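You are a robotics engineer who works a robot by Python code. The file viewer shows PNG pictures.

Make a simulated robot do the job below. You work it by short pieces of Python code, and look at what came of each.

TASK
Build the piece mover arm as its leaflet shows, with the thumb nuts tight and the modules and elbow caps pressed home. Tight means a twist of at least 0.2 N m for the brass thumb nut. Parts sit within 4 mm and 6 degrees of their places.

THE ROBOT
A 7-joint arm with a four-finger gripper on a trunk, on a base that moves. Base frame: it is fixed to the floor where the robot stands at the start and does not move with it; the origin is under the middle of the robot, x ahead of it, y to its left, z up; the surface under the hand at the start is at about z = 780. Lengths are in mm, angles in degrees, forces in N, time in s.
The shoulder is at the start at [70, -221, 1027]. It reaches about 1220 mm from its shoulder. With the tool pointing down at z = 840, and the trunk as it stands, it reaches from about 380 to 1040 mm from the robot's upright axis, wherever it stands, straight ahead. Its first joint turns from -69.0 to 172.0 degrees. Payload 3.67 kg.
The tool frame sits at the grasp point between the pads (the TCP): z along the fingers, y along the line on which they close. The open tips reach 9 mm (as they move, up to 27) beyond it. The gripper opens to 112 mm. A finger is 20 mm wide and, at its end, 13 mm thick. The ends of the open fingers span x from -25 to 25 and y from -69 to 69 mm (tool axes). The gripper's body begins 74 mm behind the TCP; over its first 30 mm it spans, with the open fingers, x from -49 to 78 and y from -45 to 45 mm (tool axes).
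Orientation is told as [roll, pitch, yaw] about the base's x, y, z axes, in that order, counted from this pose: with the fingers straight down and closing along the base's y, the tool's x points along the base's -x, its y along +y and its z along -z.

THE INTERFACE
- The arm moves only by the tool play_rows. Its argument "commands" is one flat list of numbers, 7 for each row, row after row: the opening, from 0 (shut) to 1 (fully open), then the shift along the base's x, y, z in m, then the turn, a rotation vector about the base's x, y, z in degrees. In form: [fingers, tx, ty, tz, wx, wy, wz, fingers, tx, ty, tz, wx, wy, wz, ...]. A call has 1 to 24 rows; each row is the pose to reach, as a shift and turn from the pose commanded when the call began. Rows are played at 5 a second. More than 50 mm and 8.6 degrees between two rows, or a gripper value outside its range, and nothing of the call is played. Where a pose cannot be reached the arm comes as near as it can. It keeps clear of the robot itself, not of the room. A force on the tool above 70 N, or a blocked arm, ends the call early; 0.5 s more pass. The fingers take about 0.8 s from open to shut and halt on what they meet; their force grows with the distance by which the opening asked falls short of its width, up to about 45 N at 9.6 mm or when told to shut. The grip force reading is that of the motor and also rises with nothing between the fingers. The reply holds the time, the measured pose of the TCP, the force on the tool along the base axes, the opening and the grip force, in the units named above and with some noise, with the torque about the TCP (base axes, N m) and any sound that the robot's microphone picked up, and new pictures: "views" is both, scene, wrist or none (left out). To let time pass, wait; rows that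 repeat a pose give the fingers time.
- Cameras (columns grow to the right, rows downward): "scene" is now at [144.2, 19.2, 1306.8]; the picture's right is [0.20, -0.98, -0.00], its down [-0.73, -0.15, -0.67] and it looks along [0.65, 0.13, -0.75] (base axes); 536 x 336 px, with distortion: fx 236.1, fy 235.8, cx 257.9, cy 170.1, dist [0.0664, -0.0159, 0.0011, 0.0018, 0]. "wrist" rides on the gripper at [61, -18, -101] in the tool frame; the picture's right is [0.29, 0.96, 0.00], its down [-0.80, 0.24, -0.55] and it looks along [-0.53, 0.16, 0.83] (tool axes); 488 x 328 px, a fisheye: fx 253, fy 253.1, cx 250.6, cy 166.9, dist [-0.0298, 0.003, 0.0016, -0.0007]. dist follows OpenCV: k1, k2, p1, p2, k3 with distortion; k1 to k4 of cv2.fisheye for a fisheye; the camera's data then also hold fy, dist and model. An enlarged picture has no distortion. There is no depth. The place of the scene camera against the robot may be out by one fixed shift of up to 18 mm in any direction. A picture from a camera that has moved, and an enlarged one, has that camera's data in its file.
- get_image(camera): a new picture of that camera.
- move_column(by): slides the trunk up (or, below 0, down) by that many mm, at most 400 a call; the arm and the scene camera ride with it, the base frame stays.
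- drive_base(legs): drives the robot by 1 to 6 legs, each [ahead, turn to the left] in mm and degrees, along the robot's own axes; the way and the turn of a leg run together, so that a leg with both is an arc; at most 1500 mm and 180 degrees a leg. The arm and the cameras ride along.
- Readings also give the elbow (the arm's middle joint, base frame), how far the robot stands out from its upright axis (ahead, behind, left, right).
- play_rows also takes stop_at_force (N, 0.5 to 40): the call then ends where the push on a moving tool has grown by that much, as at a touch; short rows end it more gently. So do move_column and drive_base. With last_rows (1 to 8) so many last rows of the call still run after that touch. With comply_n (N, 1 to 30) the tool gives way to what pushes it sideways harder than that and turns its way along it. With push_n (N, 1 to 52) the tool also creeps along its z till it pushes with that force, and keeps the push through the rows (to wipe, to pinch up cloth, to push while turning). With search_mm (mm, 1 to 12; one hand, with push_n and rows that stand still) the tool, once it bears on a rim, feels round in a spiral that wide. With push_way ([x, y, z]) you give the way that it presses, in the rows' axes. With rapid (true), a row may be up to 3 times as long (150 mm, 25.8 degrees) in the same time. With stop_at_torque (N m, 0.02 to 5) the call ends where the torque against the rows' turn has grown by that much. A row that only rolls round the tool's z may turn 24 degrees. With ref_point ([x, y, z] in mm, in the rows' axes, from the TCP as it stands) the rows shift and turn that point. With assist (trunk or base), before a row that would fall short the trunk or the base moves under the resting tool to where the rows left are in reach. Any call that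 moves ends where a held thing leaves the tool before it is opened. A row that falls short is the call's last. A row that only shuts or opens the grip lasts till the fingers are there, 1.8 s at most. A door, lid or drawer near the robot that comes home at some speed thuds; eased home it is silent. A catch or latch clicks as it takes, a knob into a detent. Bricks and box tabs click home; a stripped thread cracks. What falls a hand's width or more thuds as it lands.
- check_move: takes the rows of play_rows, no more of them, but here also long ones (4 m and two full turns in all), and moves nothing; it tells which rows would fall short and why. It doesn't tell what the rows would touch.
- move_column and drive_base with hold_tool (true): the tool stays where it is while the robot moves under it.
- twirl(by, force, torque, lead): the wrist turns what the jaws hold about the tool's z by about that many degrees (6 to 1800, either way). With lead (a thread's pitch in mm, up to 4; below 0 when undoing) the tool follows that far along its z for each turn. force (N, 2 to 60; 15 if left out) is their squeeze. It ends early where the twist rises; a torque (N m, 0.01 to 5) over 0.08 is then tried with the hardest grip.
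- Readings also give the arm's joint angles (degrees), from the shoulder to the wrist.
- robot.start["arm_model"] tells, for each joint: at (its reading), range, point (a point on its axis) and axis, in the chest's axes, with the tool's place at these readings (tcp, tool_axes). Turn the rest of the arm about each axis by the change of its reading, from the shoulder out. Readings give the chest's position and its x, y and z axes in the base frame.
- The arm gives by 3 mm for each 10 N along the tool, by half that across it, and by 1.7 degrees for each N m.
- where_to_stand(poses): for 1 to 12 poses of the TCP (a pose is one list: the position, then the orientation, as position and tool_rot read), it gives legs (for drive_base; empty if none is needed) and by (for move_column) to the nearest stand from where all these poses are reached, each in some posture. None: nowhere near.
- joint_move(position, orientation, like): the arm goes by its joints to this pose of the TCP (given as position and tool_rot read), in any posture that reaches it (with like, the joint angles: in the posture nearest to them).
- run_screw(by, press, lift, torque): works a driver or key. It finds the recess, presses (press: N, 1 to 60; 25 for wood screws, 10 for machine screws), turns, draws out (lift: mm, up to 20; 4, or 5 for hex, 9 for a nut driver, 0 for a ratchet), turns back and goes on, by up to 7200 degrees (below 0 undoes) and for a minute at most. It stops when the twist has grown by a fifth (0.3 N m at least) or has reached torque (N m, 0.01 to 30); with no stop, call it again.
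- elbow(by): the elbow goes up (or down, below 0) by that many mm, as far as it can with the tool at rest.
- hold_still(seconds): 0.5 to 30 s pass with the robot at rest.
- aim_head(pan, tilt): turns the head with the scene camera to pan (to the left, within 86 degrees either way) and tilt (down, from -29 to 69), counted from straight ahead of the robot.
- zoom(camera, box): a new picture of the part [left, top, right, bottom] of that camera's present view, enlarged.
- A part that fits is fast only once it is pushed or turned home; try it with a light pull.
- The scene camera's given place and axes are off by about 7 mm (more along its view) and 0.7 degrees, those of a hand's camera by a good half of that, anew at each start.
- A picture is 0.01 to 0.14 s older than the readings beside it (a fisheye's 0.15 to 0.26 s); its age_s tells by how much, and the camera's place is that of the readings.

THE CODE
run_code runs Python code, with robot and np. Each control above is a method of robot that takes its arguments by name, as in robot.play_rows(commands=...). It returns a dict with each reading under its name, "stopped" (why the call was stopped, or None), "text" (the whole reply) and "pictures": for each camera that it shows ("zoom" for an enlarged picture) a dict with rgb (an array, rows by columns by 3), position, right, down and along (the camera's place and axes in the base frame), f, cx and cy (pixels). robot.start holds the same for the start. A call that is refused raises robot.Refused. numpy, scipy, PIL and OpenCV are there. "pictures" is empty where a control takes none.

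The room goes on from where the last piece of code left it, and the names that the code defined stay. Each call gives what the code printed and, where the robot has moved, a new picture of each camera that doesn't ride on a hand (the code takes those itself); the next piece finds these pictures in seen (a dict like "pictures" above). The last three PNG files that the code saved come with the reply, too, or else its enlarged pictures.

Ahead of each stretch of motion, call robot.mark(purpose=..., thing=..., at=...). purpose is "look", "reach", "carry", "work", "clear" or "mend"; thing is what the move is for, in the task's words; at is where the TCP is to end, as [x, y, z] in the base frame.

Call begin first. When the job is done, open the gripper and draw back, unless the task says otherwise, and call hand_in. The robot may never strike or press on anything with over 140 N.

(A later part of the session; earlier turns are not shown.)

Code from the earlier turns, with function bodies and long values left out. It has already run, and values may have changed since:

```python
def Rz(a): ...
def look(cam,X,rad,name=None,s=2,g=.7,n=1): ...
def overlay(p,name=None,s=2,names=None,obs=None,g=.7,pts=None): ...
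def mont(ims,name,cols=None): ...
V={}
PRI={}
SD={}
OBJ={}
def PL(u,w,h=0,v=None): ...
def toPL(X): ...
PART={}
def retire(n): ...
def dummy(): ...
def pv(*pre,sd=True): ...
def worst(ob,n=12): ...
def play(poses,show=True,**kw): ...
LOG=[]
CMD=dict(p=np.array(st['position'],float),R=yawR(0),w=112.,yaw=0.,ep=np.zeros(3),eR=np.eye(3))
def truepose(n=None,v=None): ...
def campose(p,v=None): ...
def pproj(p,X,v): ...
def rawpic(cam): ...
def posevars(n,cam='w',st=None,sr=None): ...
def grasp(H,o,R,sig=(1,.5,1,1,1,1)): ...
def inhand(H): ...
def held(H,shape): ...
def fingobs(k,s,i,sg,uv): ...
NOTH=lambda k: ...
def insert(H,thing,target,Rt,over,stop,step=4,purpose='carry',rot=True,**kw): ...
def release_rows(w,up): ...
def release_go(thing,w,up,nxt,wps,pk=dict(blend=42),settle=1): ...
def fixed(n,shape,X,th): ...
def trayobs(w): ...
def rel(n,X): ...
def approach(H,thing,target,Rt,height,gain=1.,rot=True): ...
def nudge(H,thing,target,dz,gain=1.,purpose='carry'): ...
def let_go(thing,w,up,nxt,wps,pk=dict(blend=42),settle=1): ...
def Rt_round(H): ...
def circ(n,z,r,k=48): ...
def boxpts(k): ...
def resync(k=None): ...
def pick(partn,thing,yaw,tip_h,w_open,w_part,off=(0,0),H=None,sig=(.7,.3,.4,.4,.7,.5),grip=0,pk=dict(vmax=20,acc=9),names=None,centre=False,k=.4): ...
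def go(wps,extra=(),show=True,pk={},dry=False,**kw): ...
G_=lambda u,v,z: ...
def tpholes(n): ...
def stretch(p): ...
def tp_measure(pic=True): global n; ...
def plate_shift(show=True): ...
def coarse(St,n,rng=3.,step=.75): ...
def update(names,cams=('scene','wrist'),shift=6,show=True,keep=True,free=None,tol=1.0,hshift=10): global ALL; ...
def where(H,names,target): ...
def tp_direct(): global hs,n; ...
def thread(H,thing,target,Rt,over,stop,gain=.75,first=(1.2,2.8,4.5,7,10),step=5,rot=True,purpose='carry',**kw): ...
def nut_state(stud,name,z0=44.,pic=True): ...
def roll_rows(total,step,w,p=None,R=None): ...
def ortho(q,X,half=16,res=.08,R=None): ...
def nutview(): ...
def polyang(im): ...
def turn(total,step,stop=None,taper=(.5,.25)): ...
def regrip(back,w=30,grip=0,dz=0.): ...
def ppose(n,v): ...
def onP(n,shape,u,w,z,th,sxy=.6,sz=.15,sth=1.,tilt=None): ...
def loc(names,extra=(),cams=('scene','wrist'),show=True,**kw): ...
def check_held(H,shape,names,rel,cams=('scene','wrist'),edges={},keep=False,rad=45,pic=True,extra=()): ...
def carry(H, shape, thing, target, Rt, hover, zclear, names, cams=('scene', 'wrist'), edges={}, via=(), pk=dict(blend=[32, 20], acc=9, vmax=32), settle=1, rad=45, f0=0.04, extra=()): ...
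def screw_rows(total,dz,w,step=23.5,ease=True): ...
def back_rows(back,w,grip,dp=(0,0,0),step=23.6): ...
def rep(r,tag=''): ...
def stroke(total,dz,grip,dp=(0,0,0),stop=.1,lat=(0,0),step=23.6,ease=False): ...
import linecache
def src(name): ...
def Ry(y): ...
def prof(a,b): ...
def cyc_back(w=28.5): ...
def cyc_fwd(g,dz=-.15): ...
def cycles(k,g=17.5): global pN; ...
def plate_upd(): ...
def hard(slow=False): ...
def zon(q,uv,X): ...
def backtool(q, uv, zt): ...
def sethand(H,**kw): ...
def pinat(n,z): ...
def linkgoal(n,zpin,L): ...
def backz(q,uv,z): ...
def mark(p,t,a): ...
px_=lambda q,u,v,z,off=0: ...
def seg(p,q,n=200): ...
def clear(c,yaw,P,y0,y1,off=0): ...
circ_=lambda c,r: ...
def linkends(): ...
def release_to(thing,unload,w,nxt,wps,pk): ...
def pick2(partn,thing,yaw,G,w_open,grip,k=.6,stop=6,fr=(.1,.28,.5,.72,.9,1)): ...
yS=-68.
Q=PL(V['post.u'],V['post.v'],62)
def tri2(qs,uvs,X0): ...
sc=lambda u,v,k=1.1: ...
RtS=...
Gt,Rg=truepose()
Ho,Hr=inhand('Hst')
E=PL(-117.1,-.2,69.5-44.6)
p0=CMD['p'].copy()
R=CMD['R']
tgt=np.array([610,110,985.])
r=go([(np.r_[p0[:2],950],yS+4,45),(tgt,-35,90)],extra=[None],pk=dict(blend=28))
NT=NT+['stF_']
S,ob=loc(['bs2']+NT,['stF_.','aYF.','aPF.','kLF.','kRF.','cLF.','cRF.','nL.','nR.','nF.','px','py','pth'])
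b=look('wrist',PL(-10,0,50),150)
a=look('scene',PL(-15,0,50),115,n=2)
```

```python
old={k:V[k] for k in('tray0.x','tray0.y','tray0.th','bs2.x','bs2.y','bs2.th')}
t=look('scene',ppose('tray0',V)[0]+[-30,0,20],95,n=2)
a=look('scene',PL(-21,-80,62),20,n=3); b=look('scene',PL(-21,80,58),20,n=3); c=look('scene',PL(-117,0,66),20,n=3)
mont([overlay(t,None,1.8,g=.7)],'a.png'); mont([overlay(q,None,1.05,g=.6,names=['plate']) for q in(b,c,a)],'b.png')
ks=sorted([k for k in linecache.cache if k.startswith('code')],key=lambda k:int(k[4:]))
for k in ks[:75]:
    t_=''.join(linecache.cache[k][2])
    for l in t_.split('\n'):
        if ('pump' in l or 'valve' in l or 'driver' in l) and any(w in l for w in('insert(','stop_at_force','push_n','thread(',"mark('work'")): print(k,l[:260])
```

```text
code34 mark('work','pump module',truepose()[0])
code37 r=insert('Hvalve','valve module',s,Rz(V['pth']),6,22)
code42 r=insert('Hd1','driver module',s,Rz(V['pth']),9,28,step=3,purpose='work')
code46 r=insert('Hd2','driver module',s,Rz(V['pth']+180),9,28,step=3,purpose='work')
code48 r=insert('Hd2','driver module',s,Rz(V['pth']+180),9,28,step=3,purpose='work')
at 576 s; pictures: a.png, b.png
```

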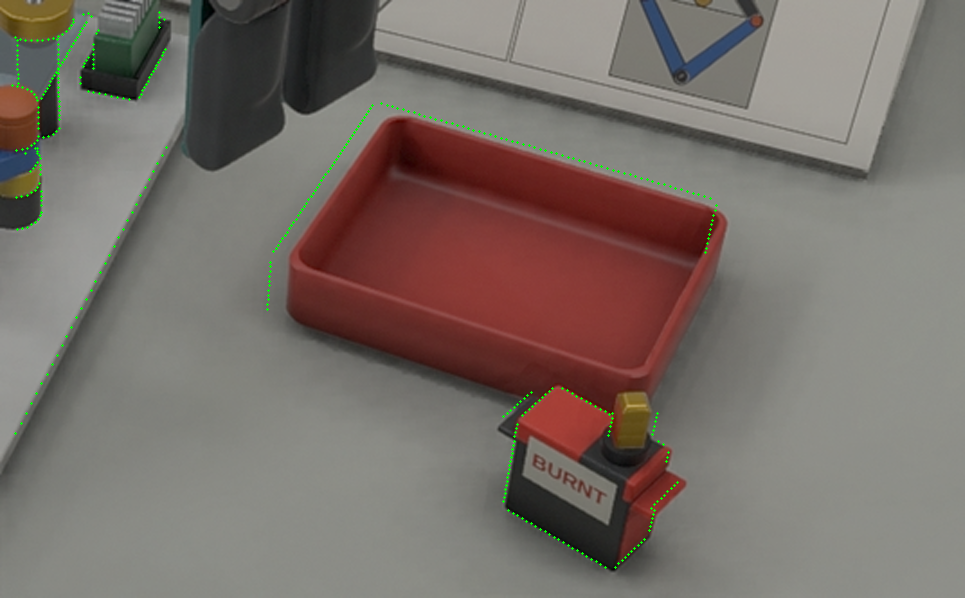

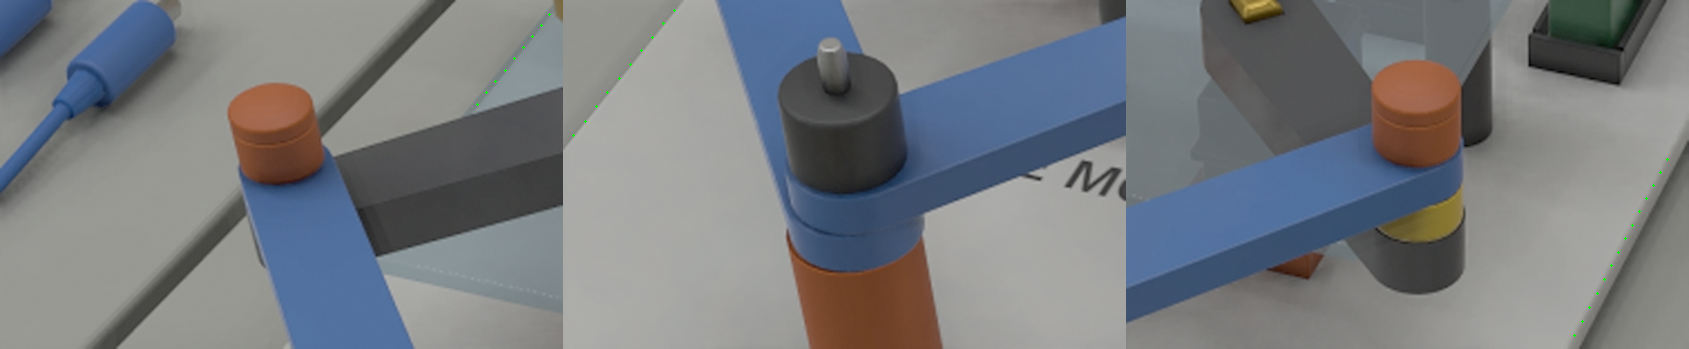

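```python
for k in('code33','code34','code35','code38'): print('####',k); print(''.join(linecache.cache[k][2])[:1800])
print(LOG[:3]); dummy()
```

```text
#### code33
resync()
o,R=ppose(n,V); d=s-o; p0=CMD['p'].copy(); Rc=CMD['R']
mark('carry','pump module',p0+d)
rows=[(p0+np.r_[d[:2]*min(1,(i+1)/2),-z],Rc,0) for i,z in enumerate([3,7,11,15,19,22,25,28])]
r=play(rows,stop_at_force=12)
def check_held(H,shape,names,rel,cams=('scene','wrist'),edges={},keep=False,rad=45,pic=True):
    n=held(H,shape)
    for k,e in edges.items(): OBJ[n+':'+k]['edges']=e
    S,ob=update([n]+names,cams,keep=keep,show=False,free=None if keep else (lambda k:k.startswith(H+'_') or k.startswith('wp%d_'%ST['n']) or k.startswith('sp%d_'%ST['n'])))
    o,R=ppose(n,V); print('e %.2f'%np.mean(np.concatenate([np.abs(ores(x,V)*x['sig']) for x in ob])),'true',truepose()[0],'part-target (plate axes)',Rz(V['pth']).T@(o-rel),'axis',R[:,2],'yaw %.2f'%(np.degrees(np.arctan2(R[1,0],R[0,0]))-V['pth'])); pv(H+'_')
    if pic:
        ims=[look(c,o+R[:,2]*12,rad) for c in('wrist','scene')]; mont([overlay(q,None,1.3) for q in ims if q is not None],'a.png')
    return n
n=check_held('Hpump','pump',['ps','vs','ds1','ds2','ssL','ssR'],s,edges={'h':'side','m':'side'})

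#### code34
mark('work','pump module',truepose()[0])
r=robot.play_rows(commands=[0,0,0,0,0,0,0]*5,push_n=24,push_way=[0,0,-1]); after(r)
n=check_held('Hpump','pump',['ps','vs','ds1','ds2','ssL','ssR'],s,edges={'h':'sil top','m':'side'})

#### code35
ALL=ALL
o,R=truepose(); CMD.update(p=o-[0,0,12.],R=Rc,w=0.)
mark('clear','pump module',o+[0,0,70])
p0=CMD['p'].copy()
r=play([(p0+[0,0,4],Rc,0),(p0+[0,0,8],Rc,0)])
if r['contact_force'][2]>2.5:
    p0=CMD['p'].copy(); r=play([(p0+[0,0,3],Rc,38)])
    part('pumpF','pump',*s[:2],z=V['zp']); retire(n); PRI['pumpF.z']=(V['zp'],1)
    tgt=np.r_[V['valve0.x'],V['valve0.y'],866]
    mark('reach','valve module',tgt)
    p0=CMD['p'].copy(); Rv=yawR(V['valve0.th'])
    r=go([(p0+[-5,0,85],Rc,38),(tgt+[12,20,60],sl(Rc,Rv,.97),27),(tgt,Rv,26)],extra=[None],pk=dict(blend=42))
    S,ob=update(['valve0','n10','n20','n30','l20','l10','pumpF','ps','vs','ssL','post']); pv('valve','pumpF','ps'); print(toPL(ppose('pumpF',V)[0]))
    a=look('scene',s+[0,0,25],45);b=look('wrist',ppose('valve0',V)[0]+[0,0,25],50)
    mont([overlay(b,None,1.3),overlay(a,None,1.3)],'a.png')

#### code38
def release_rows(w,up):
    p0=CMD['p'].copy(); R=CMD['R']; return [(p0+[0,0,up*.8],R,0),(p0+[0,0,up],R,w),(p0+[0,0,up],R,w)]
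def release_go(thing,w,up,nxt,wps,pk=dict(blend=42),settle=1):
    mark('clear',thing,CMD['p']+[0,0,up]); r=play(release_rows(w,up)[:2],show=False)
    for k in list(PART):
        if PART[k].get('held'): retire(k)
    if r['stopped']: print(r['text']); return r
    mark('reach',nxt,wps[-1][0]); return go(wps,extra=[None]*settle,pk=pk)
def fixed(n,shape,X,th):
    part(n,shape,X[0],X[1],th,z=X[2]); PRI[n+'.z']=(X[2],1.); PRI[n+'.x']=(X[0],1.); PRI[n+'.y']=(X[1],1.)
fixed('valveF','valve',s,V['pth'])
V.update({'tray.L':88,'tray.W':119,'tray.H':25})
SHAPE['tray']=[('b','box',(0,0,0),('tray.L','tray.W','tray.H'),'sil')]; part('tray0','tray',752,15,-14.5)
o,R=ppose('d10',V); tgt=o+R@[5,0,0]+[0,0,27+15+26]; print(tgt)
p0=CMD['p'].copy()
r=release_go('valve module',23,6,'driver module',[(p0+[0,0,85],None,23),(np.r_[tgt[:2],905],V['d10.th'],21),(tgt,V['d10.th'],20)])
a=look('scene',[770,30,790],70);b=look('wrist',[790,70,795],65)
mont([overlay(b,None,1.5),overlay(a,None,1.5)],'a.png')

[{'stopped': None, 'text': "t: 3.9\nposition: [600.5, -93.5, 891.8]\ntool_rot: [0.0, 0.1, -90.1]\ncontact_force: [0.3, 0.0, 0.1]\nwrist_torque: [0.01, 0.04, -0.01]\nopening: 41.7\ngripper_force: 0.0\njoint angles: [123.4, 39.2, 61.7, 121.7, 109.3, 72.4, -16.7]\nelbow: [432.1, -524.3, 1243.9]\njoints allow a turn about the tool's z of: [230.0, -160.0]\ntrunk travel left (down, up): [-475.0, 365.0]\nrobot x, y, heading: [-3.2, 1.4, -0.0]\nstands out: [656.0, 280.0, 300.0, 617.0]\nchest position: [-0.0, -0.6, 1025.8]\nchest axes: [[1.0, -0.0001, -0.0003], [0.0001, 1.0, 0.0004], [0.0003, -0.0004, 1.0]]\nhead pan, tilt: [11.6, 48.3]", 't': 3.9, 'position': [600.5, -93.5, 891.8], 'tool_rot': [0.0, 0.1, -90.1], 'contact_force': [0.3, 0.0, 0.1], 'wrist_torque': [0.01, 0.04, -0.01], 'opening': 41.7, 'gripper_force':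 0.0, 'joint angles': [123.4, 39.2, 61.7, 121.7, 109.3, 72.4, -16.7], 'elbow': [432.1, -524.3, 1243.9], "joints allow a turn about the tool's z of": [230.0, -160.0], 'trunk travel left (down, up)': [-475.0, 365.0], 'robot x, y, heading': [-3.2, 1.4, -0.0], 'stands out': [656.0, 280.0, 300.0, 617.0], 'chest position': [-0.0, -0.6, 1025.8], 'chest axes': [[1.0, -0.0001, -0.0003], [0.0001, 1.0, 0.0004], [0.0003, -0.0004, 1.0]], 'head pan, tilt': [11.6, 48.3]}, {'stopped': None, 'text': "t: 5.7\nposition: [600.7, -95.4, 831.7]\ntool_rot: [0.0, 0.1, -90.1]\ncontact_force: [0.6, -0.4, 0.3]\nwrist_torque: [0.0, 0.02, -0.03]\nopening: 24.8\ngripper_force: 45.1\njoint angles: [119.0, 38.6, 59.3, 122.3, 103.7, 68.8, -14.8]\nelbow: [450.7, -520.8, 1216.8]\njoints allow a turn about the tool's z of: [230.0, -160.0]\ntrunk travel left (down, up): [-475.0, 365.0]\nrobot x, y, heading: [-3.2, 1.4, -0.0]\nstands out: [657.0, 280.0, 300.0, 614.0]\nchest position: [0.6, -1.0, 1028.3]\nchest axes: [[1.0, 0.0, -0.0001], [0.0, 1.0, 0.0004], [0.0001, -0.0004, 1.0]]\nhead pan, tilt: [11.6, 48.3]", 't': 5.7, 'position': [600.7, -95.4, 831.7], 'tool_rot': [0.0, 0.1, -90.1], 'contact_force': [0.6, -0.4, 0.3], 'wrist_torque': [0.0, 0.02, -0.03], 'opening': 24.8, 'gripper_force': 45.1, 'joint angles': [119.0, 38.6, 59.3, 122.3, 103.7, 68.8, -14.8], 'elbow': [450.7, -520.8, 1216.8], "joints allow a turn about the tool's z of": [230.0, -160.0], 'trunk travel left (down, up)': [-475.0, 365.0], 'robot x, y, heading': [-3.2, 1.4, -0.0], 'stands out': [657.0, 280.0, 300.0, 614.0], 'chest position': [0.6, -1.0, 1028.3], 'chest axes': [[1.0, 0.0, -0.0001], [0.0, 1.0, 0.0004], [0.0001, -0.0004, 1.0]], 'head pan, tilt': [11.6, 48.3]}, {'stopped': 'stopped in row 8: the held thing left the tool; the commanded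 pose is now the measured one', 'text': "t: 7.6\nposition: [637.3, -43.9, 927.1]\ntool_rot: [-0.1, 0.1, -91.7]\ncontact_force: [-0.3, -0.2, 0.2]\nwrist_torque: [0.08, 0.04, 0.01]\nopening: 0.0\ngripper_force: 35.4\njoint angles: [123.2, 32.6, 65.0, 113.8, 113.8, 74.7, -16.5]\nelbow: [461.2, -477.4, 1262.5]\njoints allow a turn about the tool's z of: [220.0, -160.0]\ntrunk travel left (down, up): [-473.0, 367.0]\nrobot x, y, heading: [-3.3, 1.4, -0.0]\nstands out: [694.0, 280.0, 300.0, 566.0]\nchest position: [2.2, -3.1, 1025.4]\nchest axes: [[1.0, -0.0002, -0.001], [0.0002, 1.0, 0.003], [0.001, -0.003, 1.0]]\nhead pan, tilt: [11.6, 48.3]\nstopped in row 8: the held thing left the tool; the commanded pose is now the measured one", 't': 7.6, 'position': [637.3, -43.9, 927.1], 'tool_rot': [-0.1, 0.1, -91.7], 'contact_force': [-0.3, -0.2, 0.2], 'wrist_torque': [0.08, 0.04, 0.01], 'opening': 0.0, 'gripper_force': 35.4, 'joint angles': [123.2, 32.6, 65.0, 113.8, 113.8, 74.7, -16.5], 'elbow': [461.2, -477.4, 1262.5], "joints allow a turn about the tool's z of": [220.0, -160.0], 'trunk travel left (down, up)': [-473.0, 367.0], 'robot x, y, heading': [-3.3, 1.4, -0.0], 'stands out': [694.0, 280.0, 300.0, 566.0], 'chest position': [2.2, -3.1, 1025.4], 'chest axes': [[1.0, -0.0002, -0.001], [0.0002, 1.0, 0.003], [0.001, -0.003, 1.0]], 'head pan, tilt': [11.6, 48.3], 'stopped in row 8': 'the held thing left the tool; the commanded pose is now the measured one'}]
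at 576 s; pictures: z.png
```

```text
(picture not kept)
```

```python
for l in LOG:
    h=[x for x in l['text'].split('\n') if 'heard' in x]
    if h or (l['contact_force'][2]>9): print(l['t'],l['position'],l['contact_force'],h,(l['stopped'] or '')[:40])
print('max force',max(np.linalg.norm(l['contact_force']) for l in LOG))
for k in('pumpF','valveF','d1F','d2F','sL','sR','tpF','spR','spL','spF'): PRI[k+'.z']=(V[k+'.z'],2.)
S,ob=loc(['bs2']+NT+['spR','spL','spF'],['pumpF.','valveF.','d1F.','d2F.','tpF.','sL.','sR.'])
for k in('pumpF','valveF','d1F','d2F','sL','sR','tpF'): print(k,[round(V[k+'.'+e],1) for e in('x','y','z','th')],'sd z %.2f'%SD.get(k+'.z',9))
print([(k,toPL(OBJ[k]['fn'](V)[0])) for k in('ps','vs','ds1','ds2','ssL','ssR')])
cs=[px_(t,*uv,V['zt']+24.4) for uv in[(np.array(u)+.5)/1.8*1.6-.5 for u in[(389,112),(733,213),(650,383),(283,262)]]]; print('tray',np.mean(cs,0),old)
a=look('scene',PL(110,0,25),85,n=3); mont([overlay(a,None,2.2,g=.65)],'a.png')
```

```text
22.6 [829.1, 290.2, 836.5] [1.3, -0.2, 21.5] [] 
37.2 [850.4, 244.8, 829.2] [0.8, 3.3, 13.4] [] 
48.9 [849.6, 199.2, 824.8] [3.6, -0.4, 19.1] ['heard: snap'] 
65.2 [839.7, 155.3, 823.5] [5.8, 1.3, 22.9] ['heard: snap'] 
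130.8 [768.2, 267.8, 830.0] [1.3, 0.5, 10.0] [] 
540.7 [718.1, 305.2, 878.7] [-2.2, 1.4, 2.3] ['heard: snap'] 
541.5 [716.8, 307.0, 878.6] [0.0, 3.3, 15.8] [] 
555.9 [697.4, 177.1, 885.8] [0.0, 1.0, 1.9] ['heard: snap'] stopped in row 8: the force on the tool 
556.9 [696.9, 174.9, 885.3] [-3.2, -1.6, 14.9] [] 
572.9 [615.0, 254.8, 886.0] [-2.5, -2.0, 12.3] [] 
max force 23.65882499195596
wrist e (0.34, 741) true [610.13 109.04 984.44] true-cmd [ 0.13 -0.96 -0.56]
pumpF [np.float64(116.5), np.float64(67.9), np.float64(0.8), np.float64(6.6)] sd z 0.37
valveF [np.float64(116.5), np.float64(17.6), 0, np.float64(-0.0)] sd z 0.30
d1F [np.float64(116.3), np.float64(-27.8), 0, np.float64(-1.3)] sd z 0.38
d2F [np.float64(116.7), np.float64(-71.6), np.float64(-0.1), np.float64(-1.3)] sd z 0.62
sL [np.float64(39.0), np.float64(30.1), np.float64(0.3), np.float64(179.7)] sd z 0.35
sR [np.float64(38.4), np.float64(-29.5), np.float64(-0.1), np.float64(180.1)] sd z 0.44
tpF [np.float64(0.7), np.float64(0.9), np.float64(37.1), np.float64(-0.1)] sd z 0.18
[('ps', array([116.36,  68.12,   0.  ])), ('vs', array([116.32,  18.15,   0.  ])), ('ds1', array([116.34, -27.84,   0.  ])), ('ds2', array([116.38, -71.79,   0.  ])), ('ssL', array([38.46, 30.14,  0.  ])), ('ssR', array([ 38.43, -29.86,   0.  ]))]
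tray [751.66   9.92] {'tray0.x': np.float64(756.2948979465444), 'tray0.y': np.float64(15.055403802897073), 'tray0.th': np.float64(-13.845782645935708), 'bs2.x': np.float64(655.267831181369), 'bs2.y': np.float64(-21.362122001577937), 'bs2.th': np.float64(-120.06133764180382)}
at 576 s; pictures: a.png
```

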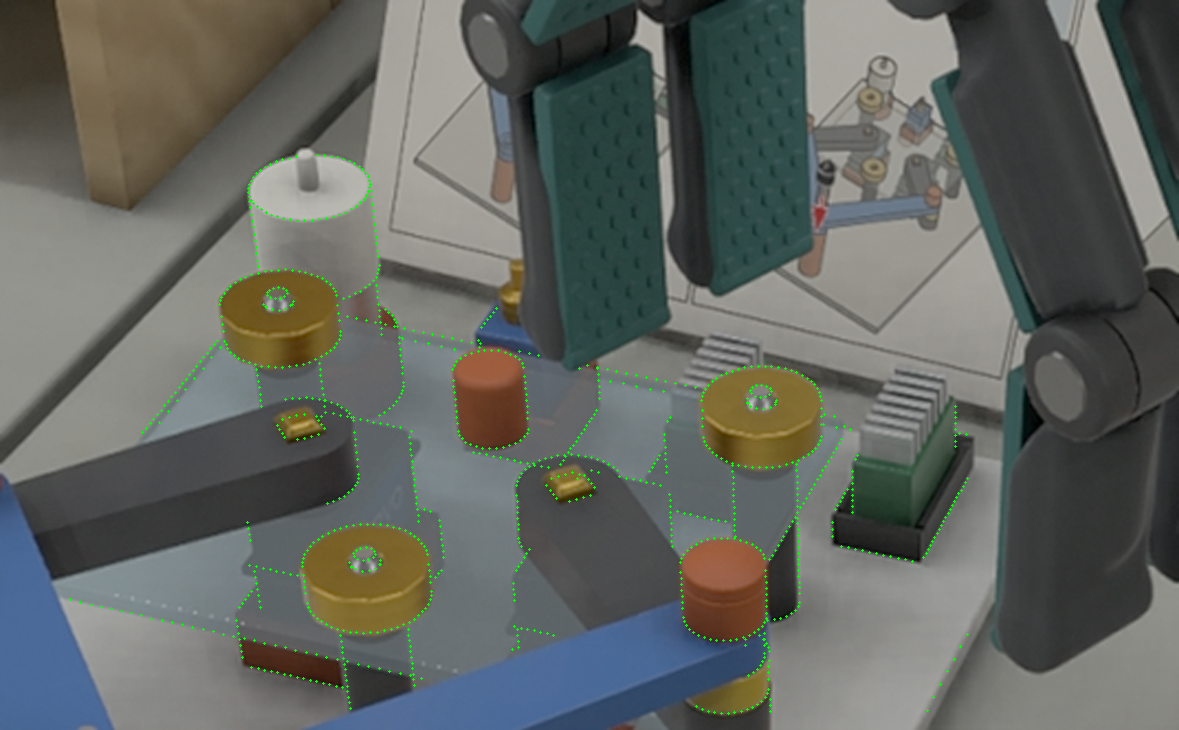

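Request:
hand_in()

```text
Handed in.
```

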